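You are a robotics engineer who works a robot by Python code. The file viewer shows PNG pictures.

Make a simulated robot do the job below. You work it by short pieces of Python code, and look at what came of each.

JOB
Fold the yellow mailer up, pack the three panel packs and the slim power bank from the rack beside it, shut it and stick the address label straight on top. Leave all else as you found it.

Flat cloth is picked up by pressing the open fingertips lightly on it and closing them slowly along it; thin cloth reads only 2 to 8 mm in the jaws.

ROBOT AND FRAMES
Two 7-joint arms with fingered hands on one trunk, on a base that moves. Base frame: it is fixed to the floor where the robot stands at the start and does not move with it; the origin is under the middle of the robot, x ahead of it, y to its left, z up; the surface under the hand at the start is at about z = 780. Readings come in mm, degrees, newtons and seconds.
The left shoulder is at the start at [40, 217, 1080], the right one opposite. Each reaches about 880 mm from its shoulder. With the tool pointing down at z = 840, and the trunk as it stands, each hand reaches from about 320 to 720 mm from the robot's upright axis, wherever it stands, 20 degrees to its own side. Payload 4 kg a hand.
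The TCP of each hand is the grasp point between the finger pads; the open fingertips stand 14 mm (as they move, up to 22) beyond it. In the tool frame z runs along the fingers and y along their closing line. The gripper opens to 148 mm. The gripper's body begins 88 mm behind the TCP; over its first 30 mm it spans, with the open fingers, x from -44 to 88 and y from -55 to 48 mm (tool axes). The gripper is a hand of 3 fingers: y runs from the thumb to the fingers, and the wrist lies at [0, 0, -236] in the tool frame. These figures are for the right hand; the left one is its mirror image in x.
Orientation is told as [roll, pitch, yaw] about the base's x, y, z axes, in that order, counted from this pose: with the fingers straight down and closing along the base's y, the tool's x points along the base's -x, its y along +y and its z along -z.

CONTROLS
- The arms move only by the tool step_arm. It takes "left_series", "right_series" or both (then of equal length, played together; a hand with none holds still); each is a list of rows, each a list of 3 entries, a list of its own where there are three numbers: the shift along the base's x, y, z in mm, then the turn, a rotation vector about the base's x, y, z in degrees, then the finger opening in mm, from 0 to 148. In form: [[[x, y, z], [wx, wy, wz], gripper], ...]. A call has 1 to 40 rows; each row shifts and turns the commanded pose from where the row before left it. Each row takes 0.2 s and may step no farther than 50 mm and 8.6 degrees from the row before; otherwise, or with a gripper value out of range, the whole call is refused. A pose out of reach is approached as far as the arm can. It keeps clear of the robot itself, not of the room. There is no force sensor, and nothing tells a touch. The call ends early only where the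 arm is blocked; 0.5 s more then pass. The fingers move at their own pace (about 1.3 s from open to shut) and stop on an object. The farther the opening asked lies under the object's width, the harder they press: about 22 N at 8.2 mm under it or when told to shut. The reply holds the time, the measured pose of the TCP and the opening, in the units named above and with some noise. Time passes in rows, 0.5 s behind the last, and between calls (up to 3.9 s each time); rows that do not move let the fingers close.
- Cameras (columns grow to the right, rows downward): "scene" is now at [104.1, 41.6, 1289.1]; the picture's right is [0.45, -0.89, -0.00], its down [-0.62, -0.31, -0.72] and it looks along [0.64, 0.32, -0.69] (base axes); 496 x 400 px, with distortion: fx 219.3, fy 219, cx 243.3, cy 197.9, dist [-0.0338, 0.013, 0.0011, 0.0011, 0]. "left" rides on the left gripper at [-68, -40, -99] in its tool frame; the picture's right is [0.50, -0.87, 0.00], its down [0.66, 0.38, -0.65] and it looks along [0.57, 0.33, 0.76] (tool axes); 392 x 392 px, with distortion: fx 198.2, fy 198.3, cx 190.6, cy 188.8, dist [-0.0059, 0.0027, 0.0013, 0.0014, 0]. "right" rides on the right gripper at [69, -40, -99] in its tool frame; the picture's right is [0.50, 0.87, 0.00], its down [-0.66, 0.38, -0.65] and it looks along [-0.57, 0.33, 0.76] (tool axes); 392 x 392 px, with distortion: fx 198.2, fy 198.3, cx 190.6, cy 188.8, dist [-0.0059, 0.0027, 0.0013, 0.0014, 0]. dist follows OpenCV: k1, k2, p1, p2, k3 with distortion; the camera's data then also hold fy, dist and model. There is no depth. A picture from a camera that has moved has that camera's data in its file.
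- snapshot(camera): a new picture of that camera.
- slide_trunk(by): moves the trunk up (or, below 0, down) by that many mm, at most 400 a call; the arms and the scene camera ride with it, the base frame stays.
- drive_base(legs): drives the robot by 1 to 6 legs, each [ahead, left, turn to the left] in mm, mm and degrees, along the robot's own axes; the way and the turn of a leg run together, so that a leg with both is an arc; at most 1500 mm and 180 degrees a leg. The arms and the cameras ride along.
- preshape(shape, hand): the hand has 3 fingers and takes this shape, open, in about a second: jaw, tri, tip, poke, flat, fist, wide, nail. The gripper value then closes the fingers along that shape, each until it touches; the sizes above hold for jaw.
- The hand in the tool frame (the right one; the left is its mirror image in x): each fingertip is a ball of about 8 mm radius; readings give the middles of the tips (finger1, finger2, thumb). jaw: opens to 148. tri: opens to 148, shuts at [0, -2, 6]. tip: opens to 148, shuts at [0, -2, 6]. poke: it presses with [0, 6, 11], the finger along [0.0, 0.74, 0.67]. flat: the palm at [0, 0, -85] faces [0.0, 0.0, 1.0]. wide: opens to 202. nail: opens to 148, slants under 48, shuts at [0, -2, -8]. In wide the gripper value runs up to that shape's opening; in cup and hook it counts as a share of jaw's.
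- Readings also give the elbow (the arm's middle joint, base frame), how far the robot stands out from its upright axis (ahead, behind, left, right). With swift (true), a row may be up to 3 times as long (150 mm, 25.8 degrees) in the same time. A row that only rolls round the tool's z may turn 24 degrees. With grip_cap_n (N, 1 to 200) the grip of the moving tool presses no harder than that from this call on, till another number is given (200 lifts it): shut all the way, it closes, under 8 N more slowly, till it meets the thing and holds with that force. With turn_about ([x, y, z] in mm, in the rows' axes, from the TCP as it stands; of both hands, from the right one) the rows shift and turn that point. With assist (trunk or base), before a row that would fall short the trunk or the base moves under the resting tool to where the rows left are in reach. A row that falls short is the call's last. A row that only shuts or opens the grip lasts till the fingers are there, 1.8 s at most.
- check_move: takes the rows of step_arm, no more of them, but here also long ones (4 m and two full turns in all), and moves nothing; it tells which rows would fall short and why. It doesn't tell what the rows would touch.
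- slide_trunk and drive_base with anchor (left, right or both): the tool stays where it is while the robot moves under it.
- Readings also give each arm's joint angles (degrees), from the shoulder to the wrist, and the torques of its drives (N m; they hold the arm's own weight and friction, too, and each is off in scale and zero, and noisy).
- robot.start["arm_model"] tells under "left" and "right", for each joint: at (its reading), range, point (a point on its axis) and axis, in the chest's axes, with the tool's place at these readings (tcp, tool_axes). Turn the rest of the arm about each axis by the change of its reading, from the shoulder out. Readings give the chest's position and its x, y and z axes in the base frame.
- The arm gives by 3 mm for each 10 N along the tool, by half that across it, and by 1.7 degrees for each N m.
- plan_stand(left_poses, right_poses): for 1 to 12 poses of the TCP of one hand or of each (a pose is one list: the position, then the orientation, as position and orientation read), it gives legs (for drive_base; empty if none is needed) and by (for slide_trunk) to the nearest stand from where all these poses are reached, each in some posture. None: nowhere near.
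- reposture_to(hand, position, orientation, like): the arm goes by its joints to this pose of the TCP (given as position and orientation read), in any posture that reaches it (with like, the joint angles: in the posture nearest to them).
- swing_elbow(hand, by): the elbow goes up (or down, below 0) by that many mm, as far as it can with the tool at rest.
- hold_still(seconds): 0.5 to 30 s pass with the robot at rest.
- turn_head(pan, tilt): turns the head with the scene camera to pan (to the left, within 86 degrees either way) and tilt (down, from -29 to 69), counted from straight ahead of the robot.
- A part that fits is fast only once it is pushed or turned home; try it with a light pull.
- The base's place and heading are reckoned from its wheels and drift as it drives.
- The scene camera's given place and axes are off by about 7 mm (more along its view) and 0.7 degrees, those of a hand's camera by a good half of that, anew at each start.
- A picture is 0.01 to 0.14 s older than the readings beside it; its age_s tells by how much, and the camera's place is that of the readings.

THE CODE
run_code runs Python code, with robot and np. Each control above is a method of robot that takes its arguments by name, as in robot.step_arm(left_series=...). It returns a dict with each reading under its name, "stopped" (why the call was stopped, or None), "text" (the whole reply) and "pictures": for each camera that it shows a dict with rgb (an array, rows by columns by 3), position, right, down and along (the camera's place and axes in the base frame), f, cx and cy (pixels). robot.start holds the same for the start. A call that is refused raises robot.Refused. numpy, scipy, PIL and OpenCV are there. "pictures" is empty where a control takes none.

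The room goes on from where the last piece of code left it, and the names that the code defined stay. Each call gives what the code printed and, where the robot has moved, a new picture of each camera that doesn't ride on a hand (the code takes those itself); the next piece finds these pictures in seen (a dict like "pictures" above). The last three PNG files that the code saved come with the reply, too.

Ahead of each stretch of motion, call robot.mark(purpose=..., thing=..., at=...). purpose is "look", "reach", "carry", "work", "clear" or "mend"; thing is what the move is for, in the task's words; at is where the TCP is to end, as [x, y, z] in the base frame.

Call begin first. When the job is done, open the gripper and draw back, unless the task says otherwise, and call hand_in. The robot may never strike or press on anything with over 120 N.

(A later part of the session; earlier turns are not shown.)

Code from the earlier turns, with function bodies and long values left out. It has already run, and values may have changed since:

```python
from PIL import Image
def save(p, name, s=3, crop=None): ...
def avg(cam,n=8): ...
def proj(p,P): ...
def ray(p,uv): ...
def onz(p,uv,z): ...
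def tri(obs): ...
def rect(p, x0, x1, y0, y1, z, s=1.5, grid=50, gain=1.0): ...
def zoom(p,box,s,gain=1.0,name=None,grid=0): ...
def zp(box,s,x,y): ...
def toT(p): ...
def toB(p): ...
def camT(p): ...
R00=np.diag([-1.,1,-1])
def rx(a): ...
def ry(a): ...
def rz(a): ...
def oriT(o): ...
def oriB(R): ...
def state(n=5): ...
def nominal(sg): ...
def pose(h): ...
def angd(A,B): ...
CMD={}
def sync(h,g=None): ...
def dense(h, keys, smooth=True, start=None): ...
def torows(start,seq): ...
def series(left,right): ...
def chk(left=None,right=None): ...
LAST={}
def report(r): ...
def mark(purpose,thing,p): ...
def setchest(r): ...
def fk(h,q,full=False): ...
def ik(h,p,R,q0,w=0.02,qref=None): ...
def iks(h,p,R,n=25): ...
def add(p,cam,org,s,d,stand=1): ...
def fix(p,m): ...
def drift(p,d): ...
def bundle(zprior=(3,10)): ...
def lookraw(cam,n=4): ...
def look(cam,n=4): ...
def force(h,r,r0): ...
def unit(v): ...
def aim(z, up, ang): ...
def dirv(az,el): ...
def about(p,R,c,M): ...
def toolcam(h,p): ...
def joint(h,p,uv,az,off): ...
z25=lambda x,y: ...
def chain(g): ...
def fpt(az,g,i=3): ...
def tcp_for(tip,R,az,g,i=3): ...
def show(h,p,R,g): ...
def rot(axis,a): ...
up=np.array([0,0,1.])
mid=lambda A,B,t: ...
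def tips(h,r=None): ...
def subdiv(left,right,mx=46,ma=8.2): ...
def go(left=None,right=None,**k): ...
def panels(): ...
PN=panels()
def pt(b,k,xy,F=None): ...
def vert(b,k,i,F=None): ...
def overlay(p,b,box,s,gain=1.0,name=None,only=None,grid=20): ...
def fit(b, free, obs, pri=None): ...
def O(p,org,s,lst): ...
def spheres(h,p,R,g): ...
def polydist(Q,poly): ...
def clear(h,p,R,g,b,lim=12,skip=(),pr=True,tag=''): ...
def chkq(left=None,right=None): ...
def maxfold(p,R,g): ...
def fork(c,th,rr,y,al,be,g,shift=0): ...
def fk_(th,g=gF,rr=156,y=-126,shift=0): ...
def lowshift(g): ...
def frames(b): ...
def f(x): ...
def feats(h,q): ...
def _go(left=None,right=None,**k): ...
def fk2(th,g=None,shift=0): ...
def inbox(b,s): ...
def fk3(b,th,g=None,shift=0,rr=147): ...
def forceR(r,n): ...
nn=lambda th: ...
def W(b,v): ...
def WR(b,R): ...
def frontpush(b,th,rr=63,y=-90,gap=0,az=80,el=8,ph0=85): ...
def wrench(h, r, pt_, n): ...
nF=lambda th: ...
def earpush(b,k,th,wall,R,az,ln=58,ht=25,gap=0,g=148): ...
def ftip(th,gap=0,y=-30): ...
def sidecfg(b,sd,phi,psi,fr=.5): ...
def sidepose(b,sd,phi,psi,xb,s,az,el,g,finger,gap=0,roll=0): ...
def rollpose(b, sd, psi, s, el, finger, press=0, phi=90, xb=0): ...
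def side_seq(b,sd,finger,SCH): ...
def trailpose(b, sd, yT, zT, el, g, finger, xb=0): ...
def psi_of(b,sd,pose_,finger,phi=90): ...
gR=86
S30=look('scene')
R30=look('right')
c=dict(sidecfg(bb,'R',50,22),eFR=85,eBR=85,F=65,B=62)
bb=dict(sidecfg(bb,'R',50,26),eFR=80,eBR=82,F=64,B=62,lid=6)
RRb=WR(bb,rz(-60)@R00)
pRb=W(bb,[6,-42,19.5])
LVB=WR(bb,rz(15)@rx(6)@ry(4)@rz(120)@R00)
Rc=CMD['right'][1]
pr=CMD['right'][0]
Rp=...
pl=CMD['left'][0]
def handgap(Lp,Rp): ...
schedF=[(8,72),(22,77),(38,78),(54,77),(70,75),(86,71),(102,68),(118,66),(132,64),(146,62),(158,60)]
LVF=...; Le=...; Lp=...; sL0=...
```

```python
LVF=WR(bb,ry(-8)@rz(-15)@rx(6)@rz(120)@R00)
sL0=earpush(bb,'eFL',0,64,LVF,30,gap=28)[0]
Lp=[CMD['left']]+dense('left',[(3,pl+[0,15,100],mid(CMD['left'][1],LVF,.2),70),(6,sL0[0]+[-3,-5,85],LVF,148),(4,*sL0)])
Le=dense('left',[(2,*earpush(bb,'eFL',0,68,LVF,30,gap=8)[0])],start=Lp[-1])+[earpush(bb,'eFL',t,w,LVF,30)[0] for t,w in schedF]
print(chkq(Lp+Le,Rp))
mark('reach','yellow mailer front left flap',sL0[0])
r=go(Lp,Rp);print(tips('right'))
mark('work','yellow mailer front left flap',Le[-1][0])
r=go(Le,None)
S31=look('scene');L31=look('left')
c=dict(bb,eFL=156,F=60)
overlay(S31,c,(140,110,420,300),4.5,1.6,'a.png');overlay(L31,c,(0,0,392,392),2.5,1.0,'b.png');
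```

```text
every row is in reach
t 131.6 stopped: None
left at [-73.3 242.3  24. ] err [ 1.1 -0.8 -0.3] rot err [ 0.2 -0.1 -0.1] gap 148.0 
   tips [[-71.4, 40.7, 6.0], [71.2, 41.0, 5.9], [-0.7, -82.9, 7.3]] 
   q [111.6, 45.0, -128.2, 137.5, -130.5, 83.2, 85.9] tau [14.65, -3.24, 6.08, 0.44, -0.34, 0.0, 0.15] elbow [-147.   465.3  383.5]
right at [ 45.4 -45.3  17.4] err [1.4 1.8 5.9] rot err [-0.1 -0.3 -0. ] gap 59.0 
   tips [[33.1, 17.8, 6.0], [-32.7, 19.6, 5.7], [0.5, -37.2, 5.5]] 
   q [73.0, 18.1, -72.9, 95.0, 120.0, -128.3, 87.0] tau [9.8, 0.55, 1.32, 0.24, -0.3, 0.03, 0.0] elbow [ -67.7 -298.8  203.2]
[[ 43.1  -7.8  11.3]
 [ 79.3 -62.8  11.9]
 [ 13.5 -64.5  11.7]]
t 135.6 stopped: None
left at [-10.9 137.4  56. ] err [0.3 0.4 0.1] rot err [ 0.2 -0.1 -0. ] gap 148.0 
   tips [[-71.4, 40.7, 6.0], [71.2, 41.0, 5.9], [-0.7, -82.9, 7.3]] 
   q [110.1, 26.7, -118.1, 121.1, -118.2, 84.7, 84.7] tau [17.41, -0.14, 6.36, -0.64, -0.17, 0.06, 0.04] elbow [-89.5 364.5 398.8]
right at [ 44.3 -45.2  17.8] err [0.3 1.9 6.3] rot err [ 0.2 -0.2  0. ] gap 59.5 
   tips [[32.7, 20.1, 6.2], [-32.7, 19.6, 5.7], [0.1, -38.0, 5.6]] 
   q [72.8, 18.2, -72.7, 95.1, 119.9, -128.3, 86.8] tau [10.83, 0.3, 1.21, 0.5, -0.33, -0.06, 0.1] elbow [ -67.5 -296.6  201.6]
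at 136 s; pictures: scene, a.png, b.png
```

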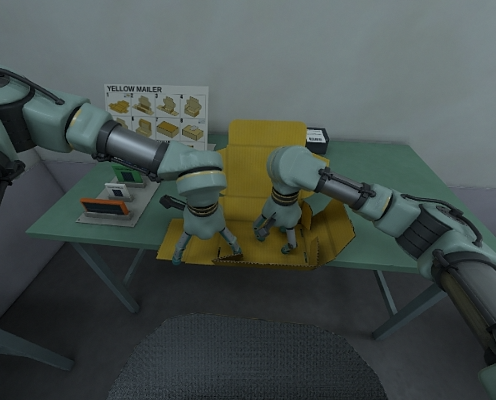

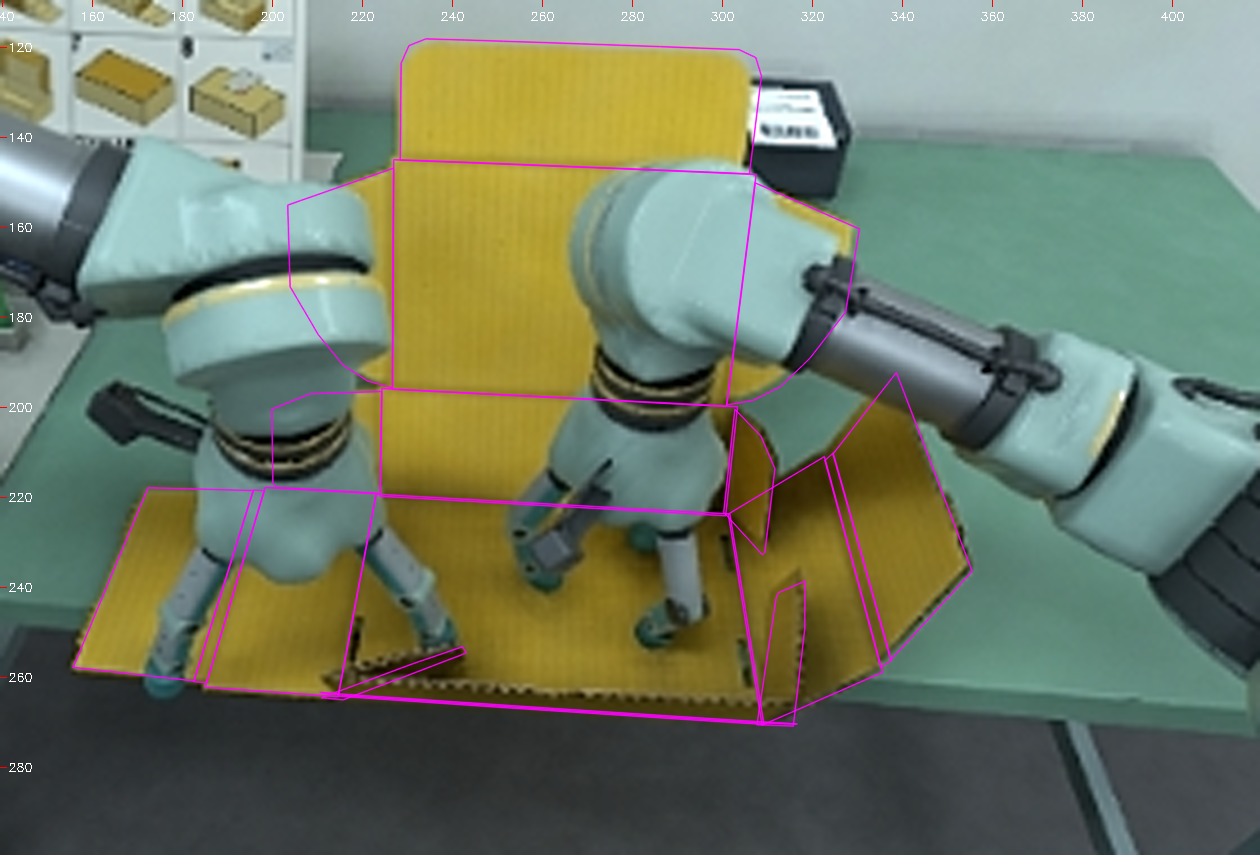

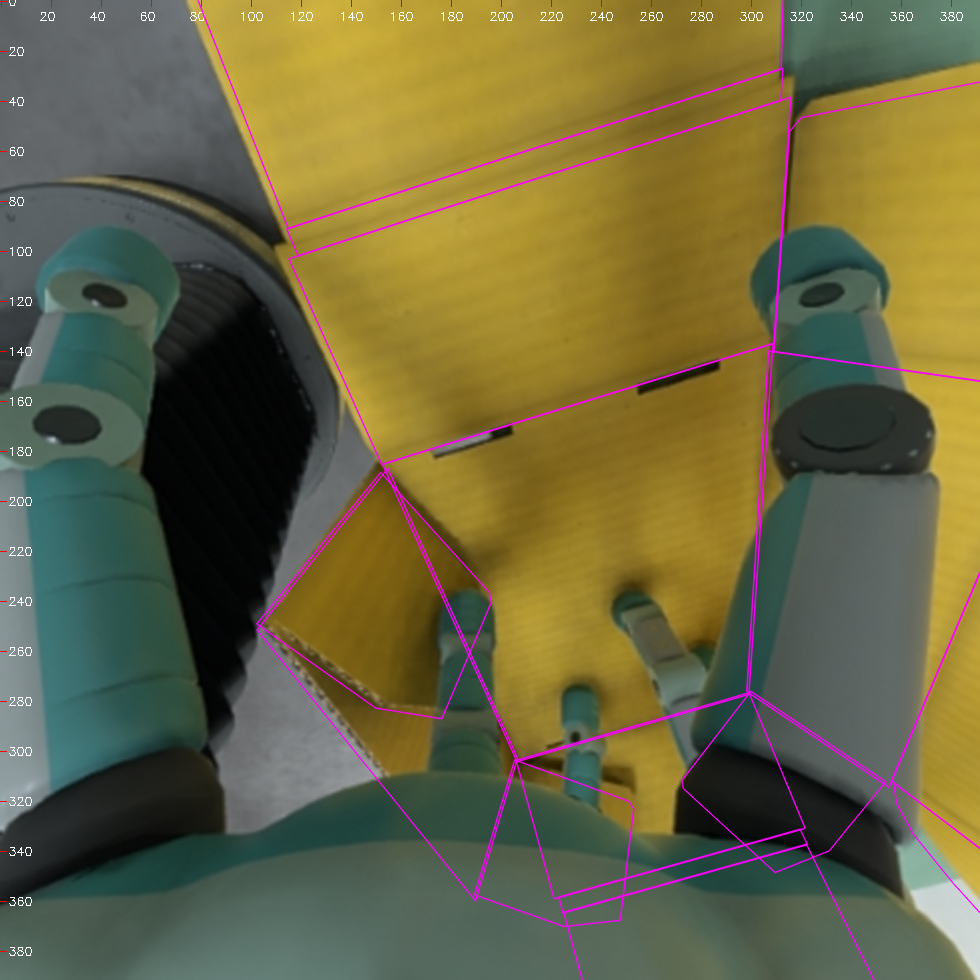

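```python
print(bb)
print(PN)
print(CMD)
S=look('scene',4)
zoom(S,(0,0,496,400),2,name='s.png')
```

```text
{'x': np.float64(36.67383506019224), 'y': np.float64(-5.3141903122001235), 'z': 2.5, 'yaw': np.float64(1.775396987795723), 'pitch': 0, 'roll': 0.0, 'F': 64, 'eFL': 0.0, 'eFR': 80, 'B': 62, 'eBL': 0.0, 'eBR': 82, 'lid': 6, 'tuck': 0.0, 'wL': 0.0, 'oL': 0.0, 'sL': 0.0, 'iL': 0.0, 'wR': np.float64(-1.3500480506331352), 'oR': 50, 'sR': 13.0, 'iR': 13.0, 'hz': -1.25}
{'base': (None, None, None, [(-76.7, -118.3), (-76.7, 118.3), (76.7, 118.3), (76.7, -118.3)]), 'F': ('base', (-76.7, 0), (0, 1, 0), [(-76.7, -115.5), (-76.7, 115.5), (-151.7, 115.5), (-151.7, -115.5)]), 'eFL': ('F', (0, 115.5), (1, 0, 0), [(-78.7, 115.5), (-78.7, 186), (-81.7, 189), (-133.7, 189), (-145.7, 163), (-149.7, 115.5)]), 'eFR': ('F', (0, -115.5), (-1, 0, 0), [(-78.7, -115.5), (-78.7, -186), (-81.7, -189), (-133.7, -189), (-145.7, -163), (-149.7, -115.5)]), 'B': ('base', (76.7, 0), (0, -1, 0), [(76.7, -115.5), (76.7, 115.5), (151.7, 115.5), (151.7, -115.5)]), 'eBL': ('B', (0, 115.5), (1, 0, 0), [(78.7, 115.5), (78.7, 186), (81.7, 189), (133.7, 189), (145.7, 163), (149.7, 115.5)]), 'eBR': ('B', (0, -115.5), (-1, 0, 0), [(78.7, -115.5), (78.7, -186), (81.7, -189), (133.7, -189), (145.7, -163), (149.7, -115.5)]), 'lid': ('B', (151.7, 0), (0, -1, 0), [(151.7, -108.5), (151.7, 108.5), (299.7, 108.5), (299.7, -108.5)]), 'tuck': ('lid', (299.7, 0), (0, -1, 0), [(299.7, -104.5), (299.7, 104.5), (355.7, 104.5), (365.7, 100), (369.7, 90), (369.7, -90), (365.7, -100), (355.7, -104.5)]), 'wL': ('lid', (0, 108.5), (1, 0, 0), [(152.7, 108.5), (156.7, 125), (166.7, 141), (186.7, 157), (217.7, 174.5), (269.7, 174.5), (294.7, 108.5)]), 'oL': ('base', (0, 118.3), (1, 0, 0), [(-77, 118.3), (77, 118.3), (77, 194.5),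 (-77, 194.5)]), 'sL': ('oL', (0, 194.5), (1, 0, 0), [(-74, 194.5), (74, 194.5), (74, 202), (-74, 202)]), 'iL': ('sL', (0, 202), (1, 0, 0), [(-73.5, 202), (73.5, 202), (70.5, 274.3), (-70.5, 274.3)]), 'wR': ('lid', (0, -108.5), (-1, 0, 0), [(152.7, -108.5), (156.7, -125), (166.7, -141), (186.7, -157), (217.7, -174.5), (269.7, -174.5), (294.7, -108.5)]), 'oR': ('base', (0, -118.3), (-1, 0, 0), [(-77, -118.3), (77, -118.3), (77, -194.5), (-77, -194.5)]), 'sR': ('oR', (0, -194.5), (-1, 0, 0), [(-74, -194.5), (74, -194.5), (74, -202), (-74, -202)]), 'iR': ('sR', (0, -202), (-1, 0, 0), [(-73.5, -202), (73.5, -202), (70.5, -274.3), (-70.5, -274.3)])}
{'left': (array([-11.2, 137. ,  55.8]), array([[ 0.3, -0.9,  0.2],
       [-1. , -0.3,  0.1],
       [-0.1, -0.2, -1. ]]), 148.0), 'right': (array([ 44. , -47.1,  11.5]), array([[-0.5,  0.9,  0. ],
       [ 0.9,  0.5,  0. ],
       [ 0. ,  0. , -1. ]]), 60.0)}
at 136 s; pictures: s.png
```

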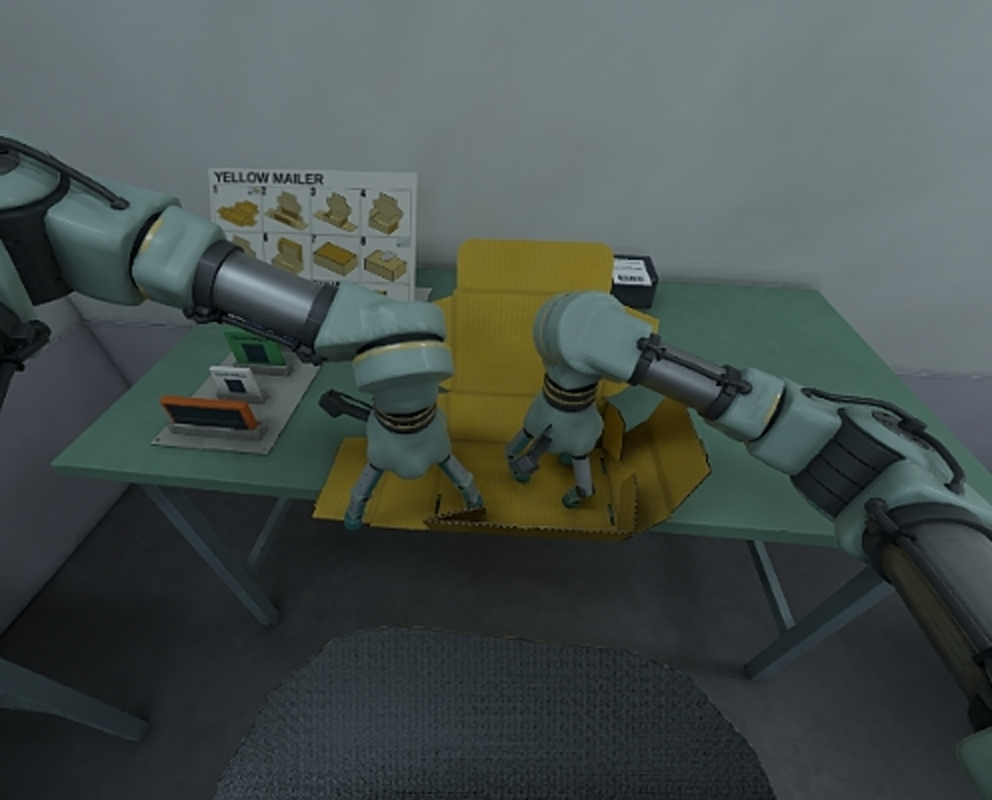

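```python
np.set_printoptions(precision=2,suppress=True)
print(LVF); print(LVB)
r=LAST['r']; print(r['text'])
```

```text
[[ 0.3  -0.94  0.16]
 [-0.95 -0.29  0.11]
 [-0.05 -0.19 -0.98]]
[[ 0.73 -0.68 -0.1 ]
 [-0.68 -0.73  0.08]
 [-0.13  0.01 -0.99]]
time_s: 135.6
left_position: [399.7, 465.3, 836.1]
left_orientation: [-10.9, -3.2, 90.2]
left_finger_gap: 148.0
left_shape: jaw
left_fingertips: [[-71.4, 40.7, 6.0], [71.2, 41.0, 5.9], [-0.7, -82.9, 7.3]]
left_joint angles: [110.1, 26.7, -118.1, 121.1, -118.2, 84.7, 84.7]
left_joint torques: [17.41, -0.14, 6.36, -0.64, -0.17, 0.06, 0.04]
left_elbow: [391.7, 706.6, 1178.8]
right_position: [400.2, 275.2, 799.0]
right_orientation: [0.2, 0.0, -75.3]
right_finger_gap: 59.5
right_shape: jaw
right_fingertips: [[32.7, 20.1, 6.2], [-32.7, 19.6, 5.7], [0.1, -38.0, 5.6]]
right_joint angles: [72.8, 18.2, -72.7, 95.1, 119.9, -128.3, 86.8]
right_joint torques: [10.83, 0.3, 1.21, 0.5, -0.33, -0.06, 0.1]
right_elbow: [218.3, 68.2, 981.6]
left joints allow a turn about the tool's z of: [260.0, -120.0]
trunk travel left (down, up): [-250.0, 255.0]
robot x, y, heading: [-56.8, 470.2, -16.9]
stands out: [565.0, 276.0, 430.0, 372.0]
chest position: [-55.3, 467.0, 1078.2]
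chest axes: [[0.9567, -0.2911, -0.003], [0.2911, 0.9567, -0.0003], [0.003, -0.0006, 1.0]]
head pan, tilt: [5.0, 41.9]
at 136 s; pictures: none, as the robot has not moved
```

```python
np.set_printoptions(precision=1,suppress=True)
rel=[earpush(bb,'eFL',th,64,LVF,30)[0] for th in (146,126,104,82,60)]
b1=dict(bb,eFL=80)
tipw=[W(bb,[5,205,36]),W(bb,[95,213,30])]
st=earpush(b1,'eBL',4,62,LVB,30,gap=22)[0]
print('start tip',st[0]+st[1]@fpt(30,148))
tr=[(tcp_for(tipw[0],mid(LVF,LVB,.4),30,148),mid(LVF,LVB,.4),148),(tcp_for(tipw[1],mid(LVF,LVB,.85),30,148),mid(LVF,LVB,.85),148)]
for s in rel+tr+[st]:
    clear('left',*s,b1,lim=20,tag='t'); 
    print('    tip',s[0]+s[1]@fpt(30,148), 'thumb',s[0]+s[1]@fpt(-90,148),'f150',s[0]+s[1]@fpt(150,148))
SB=[(4,76),(14,82),(28,84),(44,83),(60,80),(76,76),(92,72),(108,68),(124,65),(138,63),(150,61),(160,59)]
sw=[]
for th,wl in SB:
    s,c=earpush(b1,'eBL',th,wl,LVB,30); sw.append(s)
    clear('left',*s,c,lim=15,tag=str(th))
print(handgap(rel+tr+[st]+sw,[CMD['right']]))
print(chkq(rel+tr+[st]+sw,None))
```

```text
start tip [144.4 173.7  10.1]
t left [ -0. 145.  59.] {}
    tip [-16.4  66.2  41.7] thumb [ 77.9 169.   68.3] f150 [-59.  201.5  49.3]
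t left [ 10. 162.  64.] {'eFL': 'f30_mid 19'}
    tip [-6.2 83.1 46.9] thumb [ 88.2 185.9  73.6] f150 [-48.7 218.4  54.5]
t left [ 15. 184.  67.] {'eFL': 'f30_mid 0'}
    tip [ -1.6 105.   49.5] thumb [ 92.7 207.7  76.2] f150 [-44.2 240.3  57.1]
t left [ 12. 206.  66.] {'eFL': 'f30_mid -3'}
    tip [ -4.8 127.2  48.3] thumb [ 89.6 229.9  75. ] f150 [-47.3 262.5  55.9]
t left [  1. 225.  61.] {'eFL': 'f30_mid 18'}
    tip [-15.2 146.5  43.5] thumb [ 79.2 249.3  70.2] f150 [-57.8 281.8  51.1]
t left [ 36. 281.  51.] {}
    tip [ 35.3 199.7  36. ] thumb [107.7 320.6  53.9] f150 [-34.1 323.3  46. ]
t left [108. 290.  44.] {'eBL': 'f30_tip 14'}
    tip [125.  210.5  30. ] thumb [168.  345.5  40. ] f150 [ 29.5 314.5  45.4]
t left [121. 251.  25.] {'eBL': 'f30_mid -2', 'iL': 'f150_tip 16', 'table': 'f30_tip 1'}
    tip [144.4 173.7  10.1] thumb [176.8 311.8  18. ] f150 [ 41.5 269.9  27.9]
4 left [ 97. 249.  39.] {'eBL': 'f30_mid -9'}
14 left [ 84. 249.  41.] {'eBL': 'f30_mid -4'}
28 left [ 70. 246.  43.] {'eBL': 'f30_mid -1'}
44 left [ 56. 238.  45.] {'eBL': 'f30_mid -1'}
60 left [ 46. 227.  48.] {'eBL': 'f30_mid -1'}
76 left [ 40. 213.  53.] {'eBL': 'f30_mid -0'}
92 left [ 39. 197.  58.] {'eBL': 'f30_tip 0'}
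108 left [ 42. 181.  61.] {'eBL': 'f30_tip 0'}
124 left [ 49. 165.  61.] {'eBL': 'f30_tip 0'}
138 left [ 58. 153.  59.] {'eBL': 'f30_tip 0'}
150 left [ 67. 144.  56.] {'eBL': 'f30_tip 0'}
160 left [ 76. 139.  52.] {'eBL': 'f30_tip 0'}
53
every row is in reach
at 136 s; pictures: scene
```

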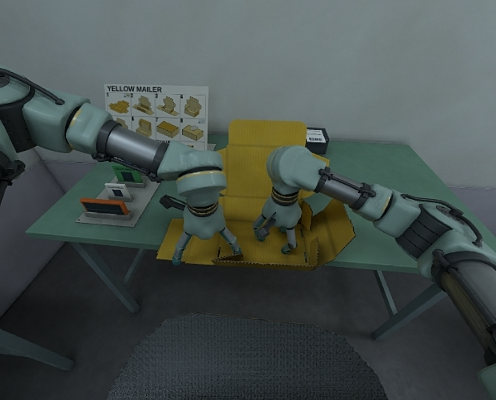

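```python
def tp(tipb,R,az=30,g=148,b=None): return (tcp_for(W(b or bb,tipb),R,az,g),R,g)
k1=tp([5,203,38],mid(LVF,LVB,.4)); k2=tp([85,210,32],mid(LVF,LVB,.85)); k3=tp([122,200,27],LVB); k4=tp([119,176,26],LVB)
keys=[(1,*s) for s in rel]+[(2,*k1),(3,*k2),(2,*k3),(2,*k4)]
Lp=dense('left',keys)
for s in Lp[4:]: clear('left',*s,b1,lim=12,tag='t')
print(chkq(Lp,None))
mark('reach','back-left ear of the mailer',Lp[-1][0])
r=go(Lp,None)
S=look('scene',4);L=look('left',4)
overlay(S,b1,(130,110,380,280),4,name='s.png',only=['base','F','B','eFL','eBL','oL','iL'])
overlay(L,b1,(0,0,392,392),2,name='l.png',only=['base','F','B','eFL','eBL','oL','iL','wL'])
```

```text
t left [  1. 225.  61.] {}
t left [ 14. 256.  57.] {}
t left [ 36. 279.  53.] {}
t left [ 57. 283.  51.] {}
t left [ 78. 285.  49.] {}
t left [ 98. 286.  46.] {'eBL': 'f30_tip 12'}
t left [118. 283.  44.] {'eBL': 'f30_mid 9'}
t left [129. 276.  42.] {}
t left [129. 266.  41.] {'eBL': 'f30_mid 9'}
t left [127. 252.  41.] {'eBL': 'f30_mid 3'}
every row is in reach
t 139.1 stopped: None
left at [126.9 251.8  38.1] err [-0.3 -0.1 -2.4] rot err [ 0.2 -0.1 -0.4] gap 148.0 
   tips [[-71.4, 40.7, 6.0], [71.2, 41.0, 5.9], [-0.7, -82.9, 7.3]] 
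   q [103.3, 27.7, -121.9, 72.0, -97.9, 92.3, 56.5] tau [22.12, -1.44, 6.37, -1.41, -0.19, -0.02, 0.13] elbow [-78.  372.1 359.8]
right at [ 46.7 -46.2  18.7] err [2.7 1.  7.2] rot err [ 0.4 -0.6 -0.2] gap 60.4 
   tips [[33.4, 18.3, 5.8], [-32.7, 19.6, 5.7], [0.2, -36.6, 5.4]] 
   q [72.7, 18.4, -72.5, 95.5, 119.6, -128.1, 87.0] tau [9.9, 1.25, 1.84, 0.62, 0.0, -0.15, 0.02] elbow [ -64.5 -296.8  201.5]
at 139 s; pictures: scene, s.png, l.png
```

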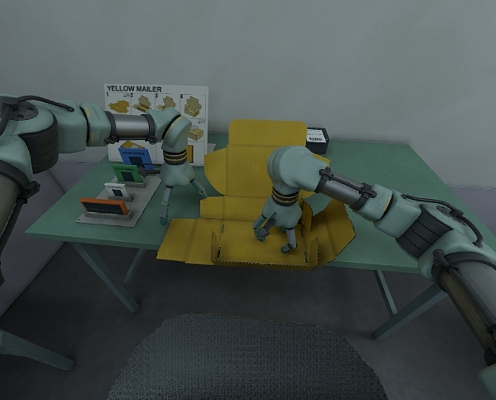

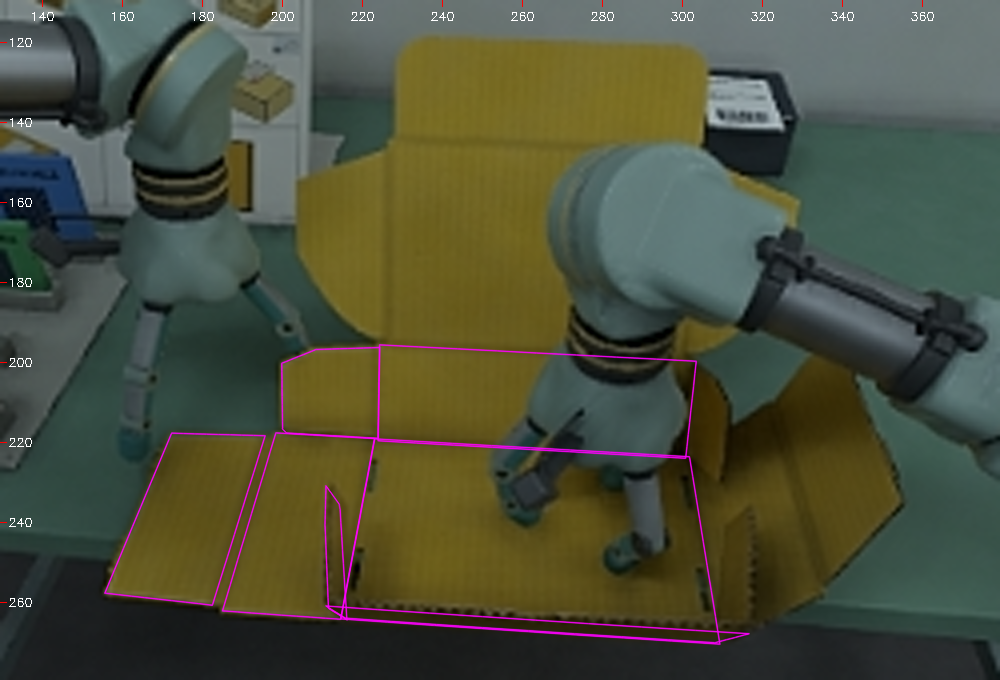

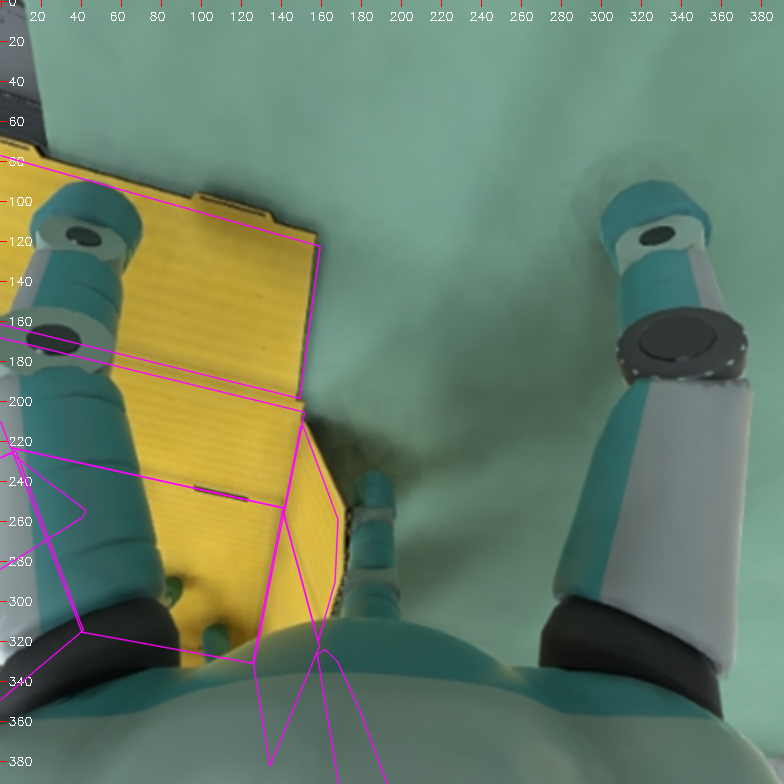

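```python
keys=[(2,*sw[0])]+[(1,*s) for s in sw[1:]]
Lp=dense('left',keys)
mark('work','back-left ear of the mailer',Lp[-1][0])
r=go(Lp,None)
S=look('scene',4);L=look('left',4)
b2=dict(b1,eBL=160,B=59)
overlay(S,b2,(130,110,380,280),4,name='s.png',only=['base','F','B','eFL','eBL','oL','iL'])
overlay(L,b2,(0,0,392,392),2,name='l.png',only=['base','F','B','eFL','eBL','oL','iL','wL'])
```

```text
t 142.4 stopped: None
left at [ 76.  137.3  52.4] err [-0.  -1.4  0.1] rot err [ 0.1  0.  -0.5] gap 147.5 
   tips [[-71.4, 40.7, 6.0], [71.2, 42.4, 5.1], [-0.7, -82.9, 7.3]] 
   q [104.7, 20.6, -117.5, 84.9, -98.5, 91.5, 76.6] tau [20.95, -0.82, 6.96, -1.4, -0.27, -0.1, 0.19] elbow [-66.5 325.9 375.4]
right at [ 45.7 -45.4  19.3] err [1.7 1.8 7.8] rot err [ 0.2 -0.3 -0.1] gap 60.3 
   tips [[33.4, 18.3, 5.8], [-33.6, 20.1, 5.8], [0.0, -38.4, 6.0]] 
   q [72.6, 18.2, -72.7, 95.1, 119.6, -128.2, 86.8] tau [10.69, 0.3, 1.83, -0.19, -0.03, -0.22, -0.08] elbow [ -66.2 -297.6  202.2]
at 143 s; pictures: scene, s.png, l.png
```

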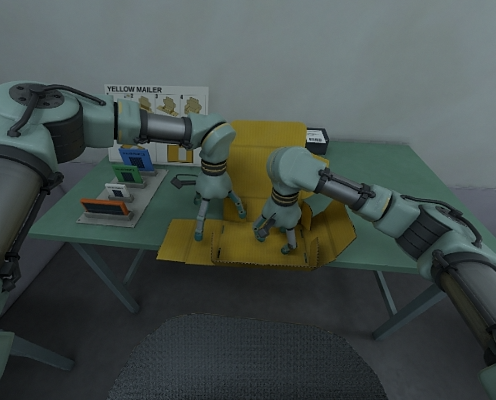

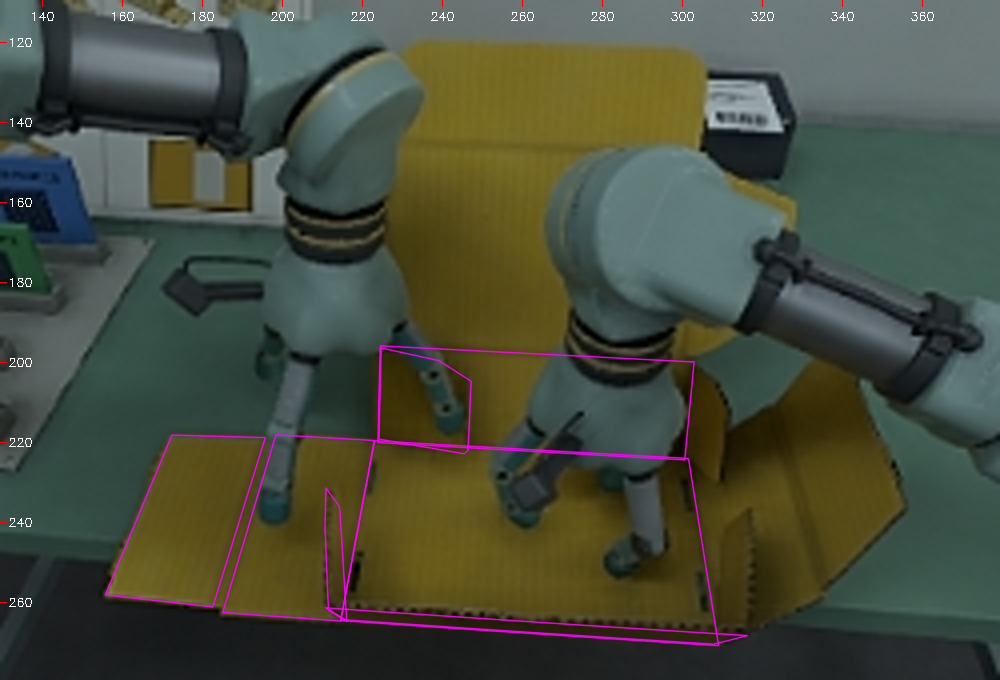

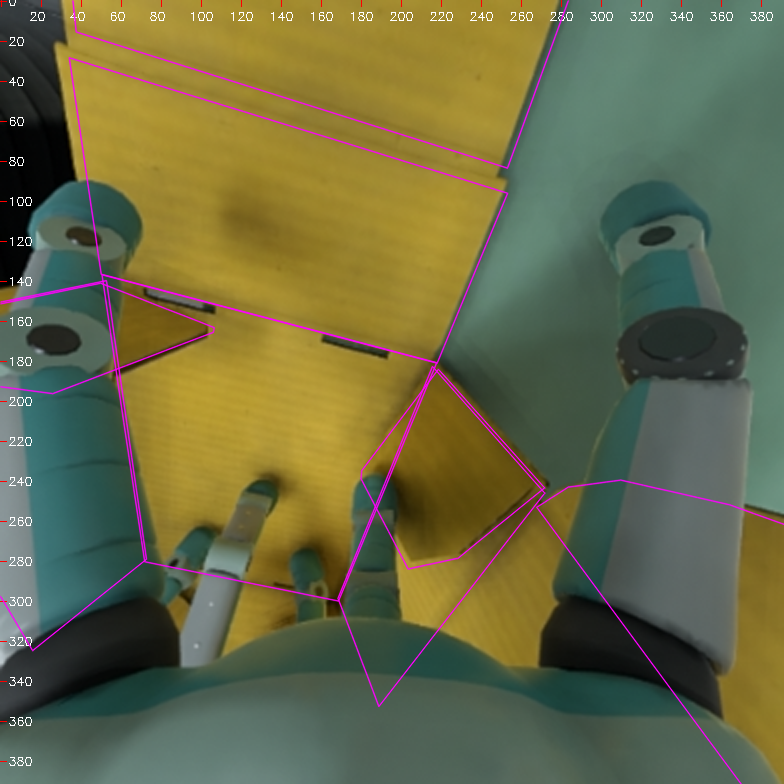

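```python
for g in (148,110,100,90,80,60,30): print(g,np.round(chain(g),1).tolist())
def rodpose(b,sd,yt,zc,el,g,xb=0,az=90):
    t=1 if sd=='L' else -1
    R=WR(b,aim(dirv(-t*az,el),np.cos(np.radians(el))*up+np.sin(np.radians(el))*dirv(-t*az,0),-90))
    return W(b,[xb,t*yt,zc])-R@(fpt(30,g)+fpt(150,g))/2,R,g
def wall_for(b,k,s,hi=92):
    for w in np.arange(55,hi,.5):
        c=dict(b);c[k[1]]=w
        C,rad,nm=spheres('left',*s);Rk,t=frames(c)[k];d=polydist((C-t)@Rk,PN[k][3])-rad
        if d.min()>-0.5: return w,nm[d.argmin()]
    return hi,'-'
b3=dict(bb,F=68,B=60,eFL=82,eBL=80)
for g in (70,86,100):
  for el in (0,8):
    print('g',g,'el',el)
    for zc in (100,95,90,86,83,80,78):
        s=rodpose(b3,'L',100,zc,el,g)
        print('   ',zc,wall_for(b3,'eFL',s),wall_for(b3,'eBL',s))
    show('left',*s)
```

```text
148 [[37.0, -93.0], [66.5, -48.0], [79.0, -15.0], [82.0, 6.0]]
110 [[37.0, -93.0], [65.2, -47.0], [66.8, -13.5], [63.0, 6.0]]
100 [[37.0, -93.0], [64.9, -46.7], [63.6, -13.1], [58.0, 6.0]]
90 [[37.0, -93.0], [64.6, -46.5], [60.4, -12.7], [53.0, 6.0]]
80 [[37.0, -93.0], [64.2, -46.2], [57.2, -12.3], [48.0, 6.0]]
60 [[37.0, -93.0], [60.5, -44.8], [49.5, -11.6], [38.0, 6.0]]
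30 [[37.0, -93.0], [51.2, -42.5], [36.8, -10.5], [23.0, 6.0]]
g 70 el 0
    100 (np.float64(66.0), 'f30_mid') (np.float64(66.5), 'f150_mid')
    95 (np.float64(77.5), 'f30_mid') (np.float64(78.0), 'f150_mid')
    90 (np.float64(84.0), 'f30_mid') (np.float64(85.5), 'f150_mid')
    86 (92, '-') (92, '-')
    83 (92, '-') (92, '-')
    80 (92, '-') (92, '-')
    78 (92, '-') (92, '-')
  finger 30 [-3.6 93.5 78. ] [-13.5 111.1  72.6] [-22.7 144.6  67.9] [ -1.5 192.6  81. ]
  finger 150 [70.8 95.8 78. ] [ 79.5 114.   72.6] [ 86.7 148.   67.9] [ 62.5 194.6  81. ]
  finger -90 [ 33.6  94.6 142.5] [ 33.  112.5 153.2] [ 32.  146.3 162.7] [ 30.5 193.6 136.5]
  cam [ 98.  209.7 139.5] wrist [ 26.1 336.5  99.5]
g 70 el 8
    100 (np.float64(60.0), 'f30_mid') (np.float64(60.0), 'f150_mid')
    95 (np.float64(68.5), 'f30_mid') (np.float64(69.5), 'f150_mid')
    90 (np.float64(79.5), 'f30_mid') (np.float64(79.5), 'f150_mid')
    86 (np.float64(87.0), 'f30_mid') (np.float64(86.5), 'f150_mid')
    83 (92, '-') (92, '-')
    80 (92, '-') (92, '-')
    78 (92, '-') (92, '-')
  finger 30 [-3.6 93.5 78. ] [-13.5 111.7  75.2] [-22.7 145.5  75.2] [ -1.5 191.2  94.7]
  finger 150 [70.8 95.8 78. ] [ 79.5 114.6  75.2] [ 86.6 148.9  75.2] [ 62.6 193.2  94.7]
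  finger -90 [ 33.9  85.7 141.9] [ 33.4 101.9 155. ] [ 32.4 134.1 169.1] [ 30.8 184.5 149.7]
  cam [ 98.3 200.  154.6] wrist [ 26.2 331.2 133. ]
g 86 el 0
    100 (np.float64(62.0), 'f30_mid') (np.float64(62.5), 'f150_mid')
    95 (np.float64(73.5), 'f30_mid') (np.float64(74.5), 'f150_mid')
    90 (np.float64(81.5), 'f30_mid') (np.float64(81.0), 'f150_mid')
    86 (np.float64(91.5), 'f30_mid') (np.float64(91.5), 'f150_mid')
    83 (92, '-') (92, '-')
    80 (92, '-') (92, '-')
    78 (92, '-') (92, '-')
  finger 30 [-10.6  93.3  78. ] [-18.2 111.6  73.9] [-23.8 145.2  71.3] [ -1.5 192.6  85. ]
  finger 150 [77.7 96.  78. ] [ 84.2 114.7  73.9] [ 87.7 148.7  71.3] [ 62.5 194.6  85. ]
  finger -90 [ 33.6  94.6 154.5] [ 33.  113.1 162.7] [ 32.  147.  167.9] [ 30.5 193.6 140.5]
  cam [ 98.  209.7 143.5] wrist [ 26.1 336.5 103.5]
g 86 el 8
    100 (np.float64(56.5), 'f30_mid') (np.float64(56.5), 'f150_mid')
    95 (np.float64(64.0), 'f30_mid') (np.float64(65.0), 'f150_mid')
    90 (np.float64(77.0), 'f30_mid') (np.float64(76.0), 'f150_mid')
    86 (np.float64(84.5), 'f30_mid') (np.float64(84.0), 'f150_mid')
    83 (92, '-') (92, '-')
    80 (92, '-') (92, '-')
    78 (92, '-') (92, '-')
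  finger 30 [-10.6  93.3  78. ] [-18.2 111.9  76.5] [-23.8 145.7  78.6] [ -1.5 190.7  98.7]
  finger 150 [77.7 96.  78. ] [ 84.2 115.1  76.5] [ 87.7 149.1  78.6] [ 62.6 192.6  98.7]
  finger -90 [ 33.9  84.  153.8] [ 33.4 101.2 164.4] [ 32.4 133.9 174.3] [ 30.8 183.9 153.7]
  cam [ 98.4 199.5 158.6] wrist [ 26.3 330.6 136.9]
g 100 el 0
    100 (np.float64(58.5), 'f30_mid') (np.float64(59.0), 'f150_mid')
    95 (np.float64(68.5), 'f30_mid') (np.float64(70.0), 'f150_mid')
    90 (np.float64(78.5), 'f30_mid') (np.float64(78.0), 'f150_mid')
    86 (np.float64(88.5), 'f30_mid') (np.float64(88.5), 'f150_mid')
    83 (92, '-') (92, '-')
    80 (92, '-') (92, '-')
    78 (92, '-') (92, '-')
  finger 30 [-16.6  93.1  78. ] [-22.1 112.   75.2] [-24.2 145.6  74.5] [ -1.5 192.6  88.5]
  finger 150 [83.8 96.2 78. ] [ 88.1 115.4  75.2] [ 88.1 149.1  74.5] [ 62.5 194.6  88.5]
  finger -90 [ 33.6  94.6 165. ] [ 33.  113.7 170.6] [ 31.9 147.3 171.9] [ 30.5 193.6 144. ]
  cam [ 98.  209.7 147. ] wrist [ 26.1 336.5 107. ]
g 100 el 8
    100 (np.float64(55.0), 'f30_mid') (np.float64(55.0), 'f150_mid')
    95 (np.float64(60.5), 'f30_mid') (np.float64(61.0), 'f150_mid')
    90 (np.float64(74.0), 'f30_mid') (np.float64(73.0), 'f150_mid')
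    86 (np.float64(81.5), 'f30_mid') (np.float64(81.0), 'f150_mid')
    83 (np.float64(89.5), 'f30_mid') (np.float64(89.5), 'f150_mid')
    80 (92, '-') (92, '-')
    78 (92, '-') (92, '-')
  finger 30 [-16.6  93.1  78. ] [-22.1 112.2  77.9] [-24.2 145.6  81.9] [ -1.4 190.2 102.2]
  finger 150 [83.8 96.2 78. ] [ 88.1 115.6  77.9] [ 88.1 149.   81.9] [ 62.6 192.2 102.2]
  finger -90 [ 34.   82.5 164.2] [ 33.4 100.6 172.4] [ 32.4 133.8 178.3] [ 30.8 183.4 157.1]
  cam [ 98.4 199.  162.1] wrist [ 26.3 330.1 140.4]
at 143 s; pictures: none, as the robot has not moved
```

```python
def rodpose(b,yt,cb,cf,el,g,top,az=90,yc=124):
    # rods: back one through (cb) = (X,z), front one toward cf, in the plane Y=yc of the box
    o=[a for a in (30,150,-90) if a!=top]
    ro=np.degrees(np.arctan2(cf[1]-cb[1],cb[0]-cf[0]))
    R=aim(dirv(-az,el),np.cos(np.radians(el))*up+np.sin(np.radians(el))*dirv(-az,0),top)
    R=ry(ro)@R
    ch=np.array(chain(g)); 
    f=lambda a:(lambda r:np.array([r*np.cos(np.radians(a)),r*np.sin(np.radians(a)),yt]))(np.interp(yt,ch[:,1],ch[:,0]))
    P=[R@f(a) for a in o]; ib=int(np.argmax([p[0] for p in P]))
    p=np.array([cb[0],yc,cb[1]])-P[ib]
    return inbox(b,(p,R,g)), p+P[1-ib]
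relB=[earpush(b2,'eBL',th,60,LVB,30)[0] for th in (146,126,104,82,66)]
print(robot.start['arm_model']['left'].keys() if isinstance(robot.start['arm_model']['left'],dict) else '')
for top in (30,-90,150):
    s,cf=rodpose(bb,-14,(66,112),(-26,125),10,70,top)
    print('top',top,'front rod',cf); show('left',*s)
    upk=(relB[-1][0]+[-10,15,45],mid(LVB,s[1],.2),148)
    Lp=dense('left',[(1,*x) for x in relB]+[(3,*upk),(12,*s)])
    s2,_=rodpose(bb,-14,(46,80),(-46,80),10,70,top)
    Lp+=dense('left',[(4,*s2)],start=s)
    print(chkq(Lp,None)); clear('left',*s2,dict(bb,F=86,B=86,eFL=80,eBL=80),lim=30)
```

```text
dict_keys(['at', 'range', 'point', 'axis', 'slides', 'tcp', 'tool_axes'])
top 30 front rod [-27.1 124.  125.2]
  finger 30 [ 62.4  87.6 183.6] [ 63.8 103.5 197.1] [ 65.  135.2 212.1] [ 60.9 186.2 194.7]
  finger 150 [ 16.3  97.4 125.9] [  6.3 115.7 125. ] [ -2.7 149.6 127.4] [ 21.3 194.6 145.1]
  finger -90 [ 90.   99.7 115.4] [ 98.4 118.5 112. ] [105.6 152.9 112.1] [ 84.7 196.6 136.1]
  cam [ 44.9 219.6  84. ] wrist [ 54.8 333.3 183.2]
every row is in reach
 left [ 32. 100. 104.] {'F': 'f150_mid 24', 'eFL': 'f150_mid -4', 'B': 'f-90_mid 26', 'eBL': 'f-90_mid -4', 'lid': 'f-90_mid 28', 'wL': 'f-90_mid 20', 'oL': 'cam 27', 'sL': 'cam 22', 'iL': 'cam 13', 'table': 'cam 16'}
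top -90 front rod [-27.1 124.  125.2]
  finger 30 [ 16.3  97.4 125.9] [  6.3 115.7 125. ] [ -2.7 149.6 127.4] [ 21.3 194.6 145.1]
  finger 150 [ 90.   99.7 115.4] [ 98.4 118.5 112. ] [105.6 152.9 112.1] [ 84.7 196.6 136.1]
  finger -90 [ 62.4  87.6 183.6] [ 63.8 103.5 197.1] [ 65.  135.2 212.1] [ 60.9 186.2 194.7]
  cam [128.6 201.6 190.5] wrist [ 54.8 333.3 183.2]
every row is in reach
 left [ 32. 100. 104.] {'F': 'f30_mid 24', 'eFL': 'f30_mid -4', 'B': 'f150_mid 26', 'eBL': 'f150_mid -4', 'lid': 'f150_mid 28', 'wL': 'cam 9'}
top 150 front rod [-27.1 124.  125.2]
  finger 30 [ 90.   99.7 115.4] [ 98.4 118.5 112. ] [105.6 152.9 112.1] [ 84.7 196.6 136.1]
  finger 150 [ 62.4  87.6 183.6] [ 63.8 103.5 197.1] [ 65.  135.2 212.1] [ 60.9 186.2 194.7]
  finger -90 [ 16.3  97.4 125.9] [  6.3 115.7 125. ] [ -2.7 149.6 127.4] [ 21.3 194.6 145.1]
  cam [ -6.8 197.6 208.6] wrist [ 54.8 333.3 183.2]
every row is in reach
 left [ 32. 100. 104.] {'F': 'f-90_mid 24', 'eFL': 'f-90_mid -4', 'B': 'f30_mid 26', 'eBL': 'f30_mid -4', 'lid': 'f30_mid 28', 'wL': 'f30_mid 20'}
at 143 s; pictures: scene
```

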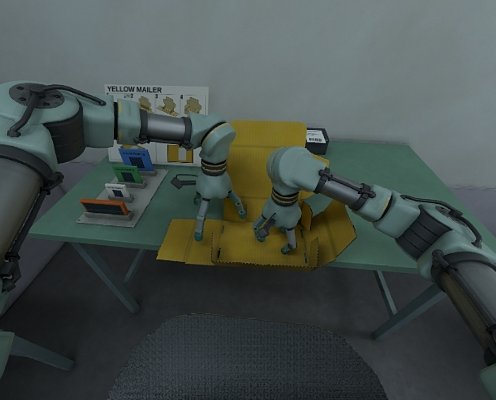

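```python
b3=dict(bb,F=68,B=60,eFL=82,eBL=80)
sH,cf=rodpose(bb,-20,(70,116),(-24,124),13,70,30)
upk=(relB[-1][0]+[-3,10,40],mid(LVB,sH[1],.12),140)
mk=(np.array([62,175,142.]),mid(LVB,sH[1],.6),95)
Lp=dense('left',[(1,*x) for x in relB]+[(2,*upk),(5,*mk),(5,*sH)])
for s in Lp[3:]: clear('left',*s,b3,lim=22)
print(handgap(Lp,[CMD['right']]),chkq(Lp,None))
```

```text
left [ 50. 207.  65.] {'eBL': 'f30_mid -3'}
 left [ 56. 222.  62.] {'eBL': 'f30_mid 13'}
 left [ 55. 229.  79.] {'eBL': 'f30_tip 19'}
 left [ 53. 232. 102.] {}
 left [ 54. 228. 114.] {}
 left [ 56. 218. 125.] {}
 left [ 59. 205. 133.] {}
 left [ 61. 190. 140.] {}
 left [ 62. 175. 142.] {}
 left [ 62. 161. 142.] {}
 left [ 61. 146. 143.] {}
 left [ 61. 129. 143.] {}
 left [ 59. 112. 143.] {'eBL': 'f-90_tip 20'}
 left [ 57.  94. 143.] {'eBL': 'f-90_mid 20'}
53 every row is in reach
at 143 s; pictures: scene
```

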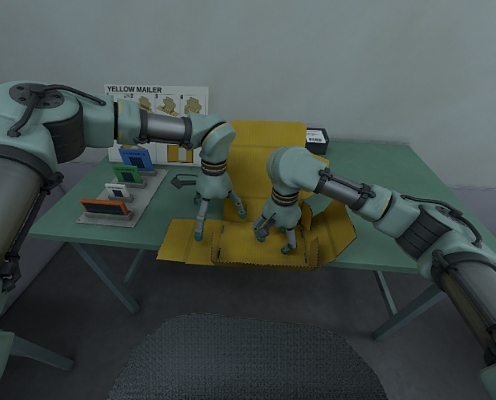

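```python
mark('reach','left ears of the mailer',Lp[-1][0])
r=go(Lp,None); rfreeL=r
S=look('scene',4);L=look('left',4);Rr=look('right',4)
overlay(S,b3,(130,110,380,280),4,name='s.png',only=['base','F','B','eFL','eBL','lid'])
overlay(L,b3,(0,0,392,392),2.5,name='l.png',only=['base','F','B','eFL','eBL','oL','wL'])
overlay(Rr,b3,(0,0,392,392),2,name='r.png',only=['base','F','B','eFL','eBL','eFR','eBR','oR'])
```

```text
t 147.6 stopped: None
left at [ 56.4  92.4 144.1] err [-0.8 -1.2  1.3] rot err [ 0.1 -0.1 -0.1] gap 69.4 
   tips [[-37.2, 21.1, 6.3], [36.8, 20.4, 6.3], [-0.1, -42.3, 6.2]] 
   q [70.2, 50.9, -78.2, 94.7, -42.6, 55.2, 28.5] tau [17.78, 2.53, 8.24, 0.84, 0.27, 0.08, 0.08] elbow [-173.3  485.6  220.1]
right at [ 44.8 -44.6  17.8] err [0.8 2.5 6.3] rot err [-0.2  0.1 -0.1] gap 55.3 
   tips [[26.8, 15.7, 3.7], [-26.7, 15.3, 3.3], [0.8, -34.8, 4.3]] 
   q [72.9, 18.0, -73.1, 94.7, 120.2, -128.4, 87.0] tau [11.06, 1.18, 3.14, -0.03, -0.67, -0.1, -0.06] elbow [ -67.2 -295.2  202.7]
at 148 s; pictures: scene, s.png, l.png, r.png
```

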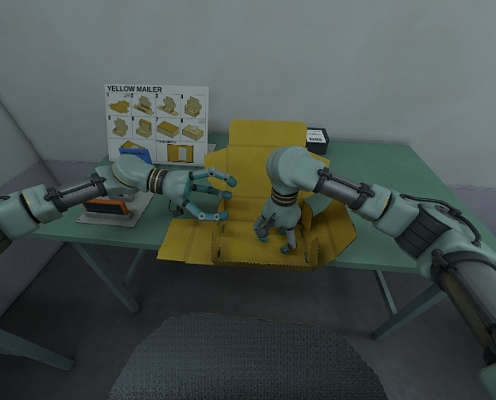

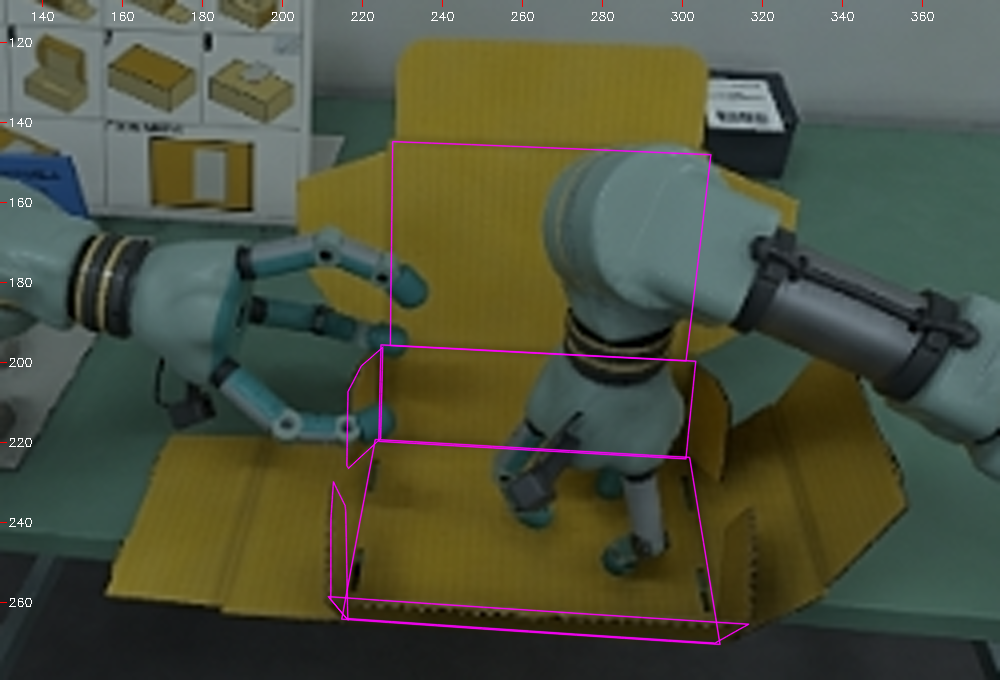

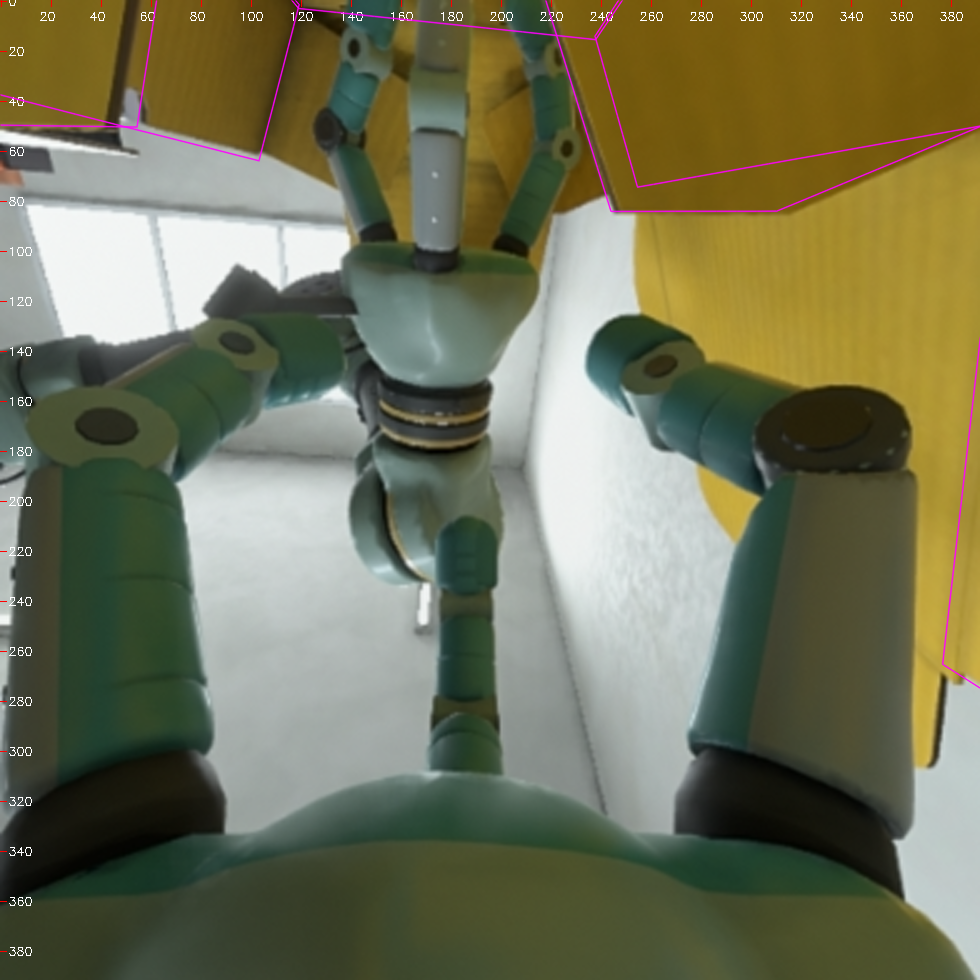

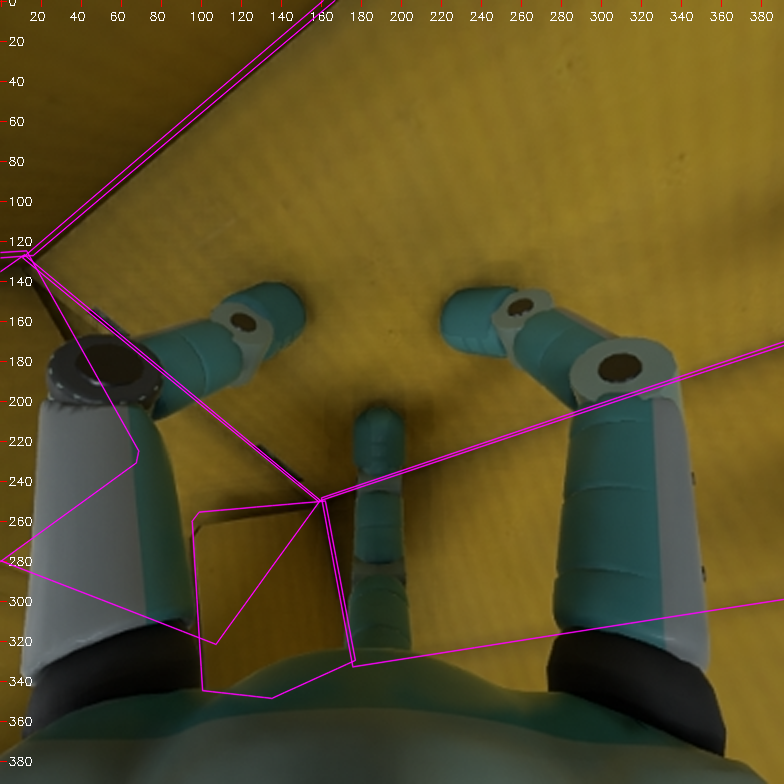

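```python
L3=L;S3=S
a=zoom(L,(0,0,130,90),7,1.3,None,10); b_=zoom(L,(200,0,392,130),5,1.3,None,10)
Image.fromarray(a).save('a.png');Image.fromarray(b_).save('b.png')
zoom(S,(195,185,335,275),7,1.6,'s.png',10)
```

```text
at 148 s; pictures: a.png, b.png, s.png
```

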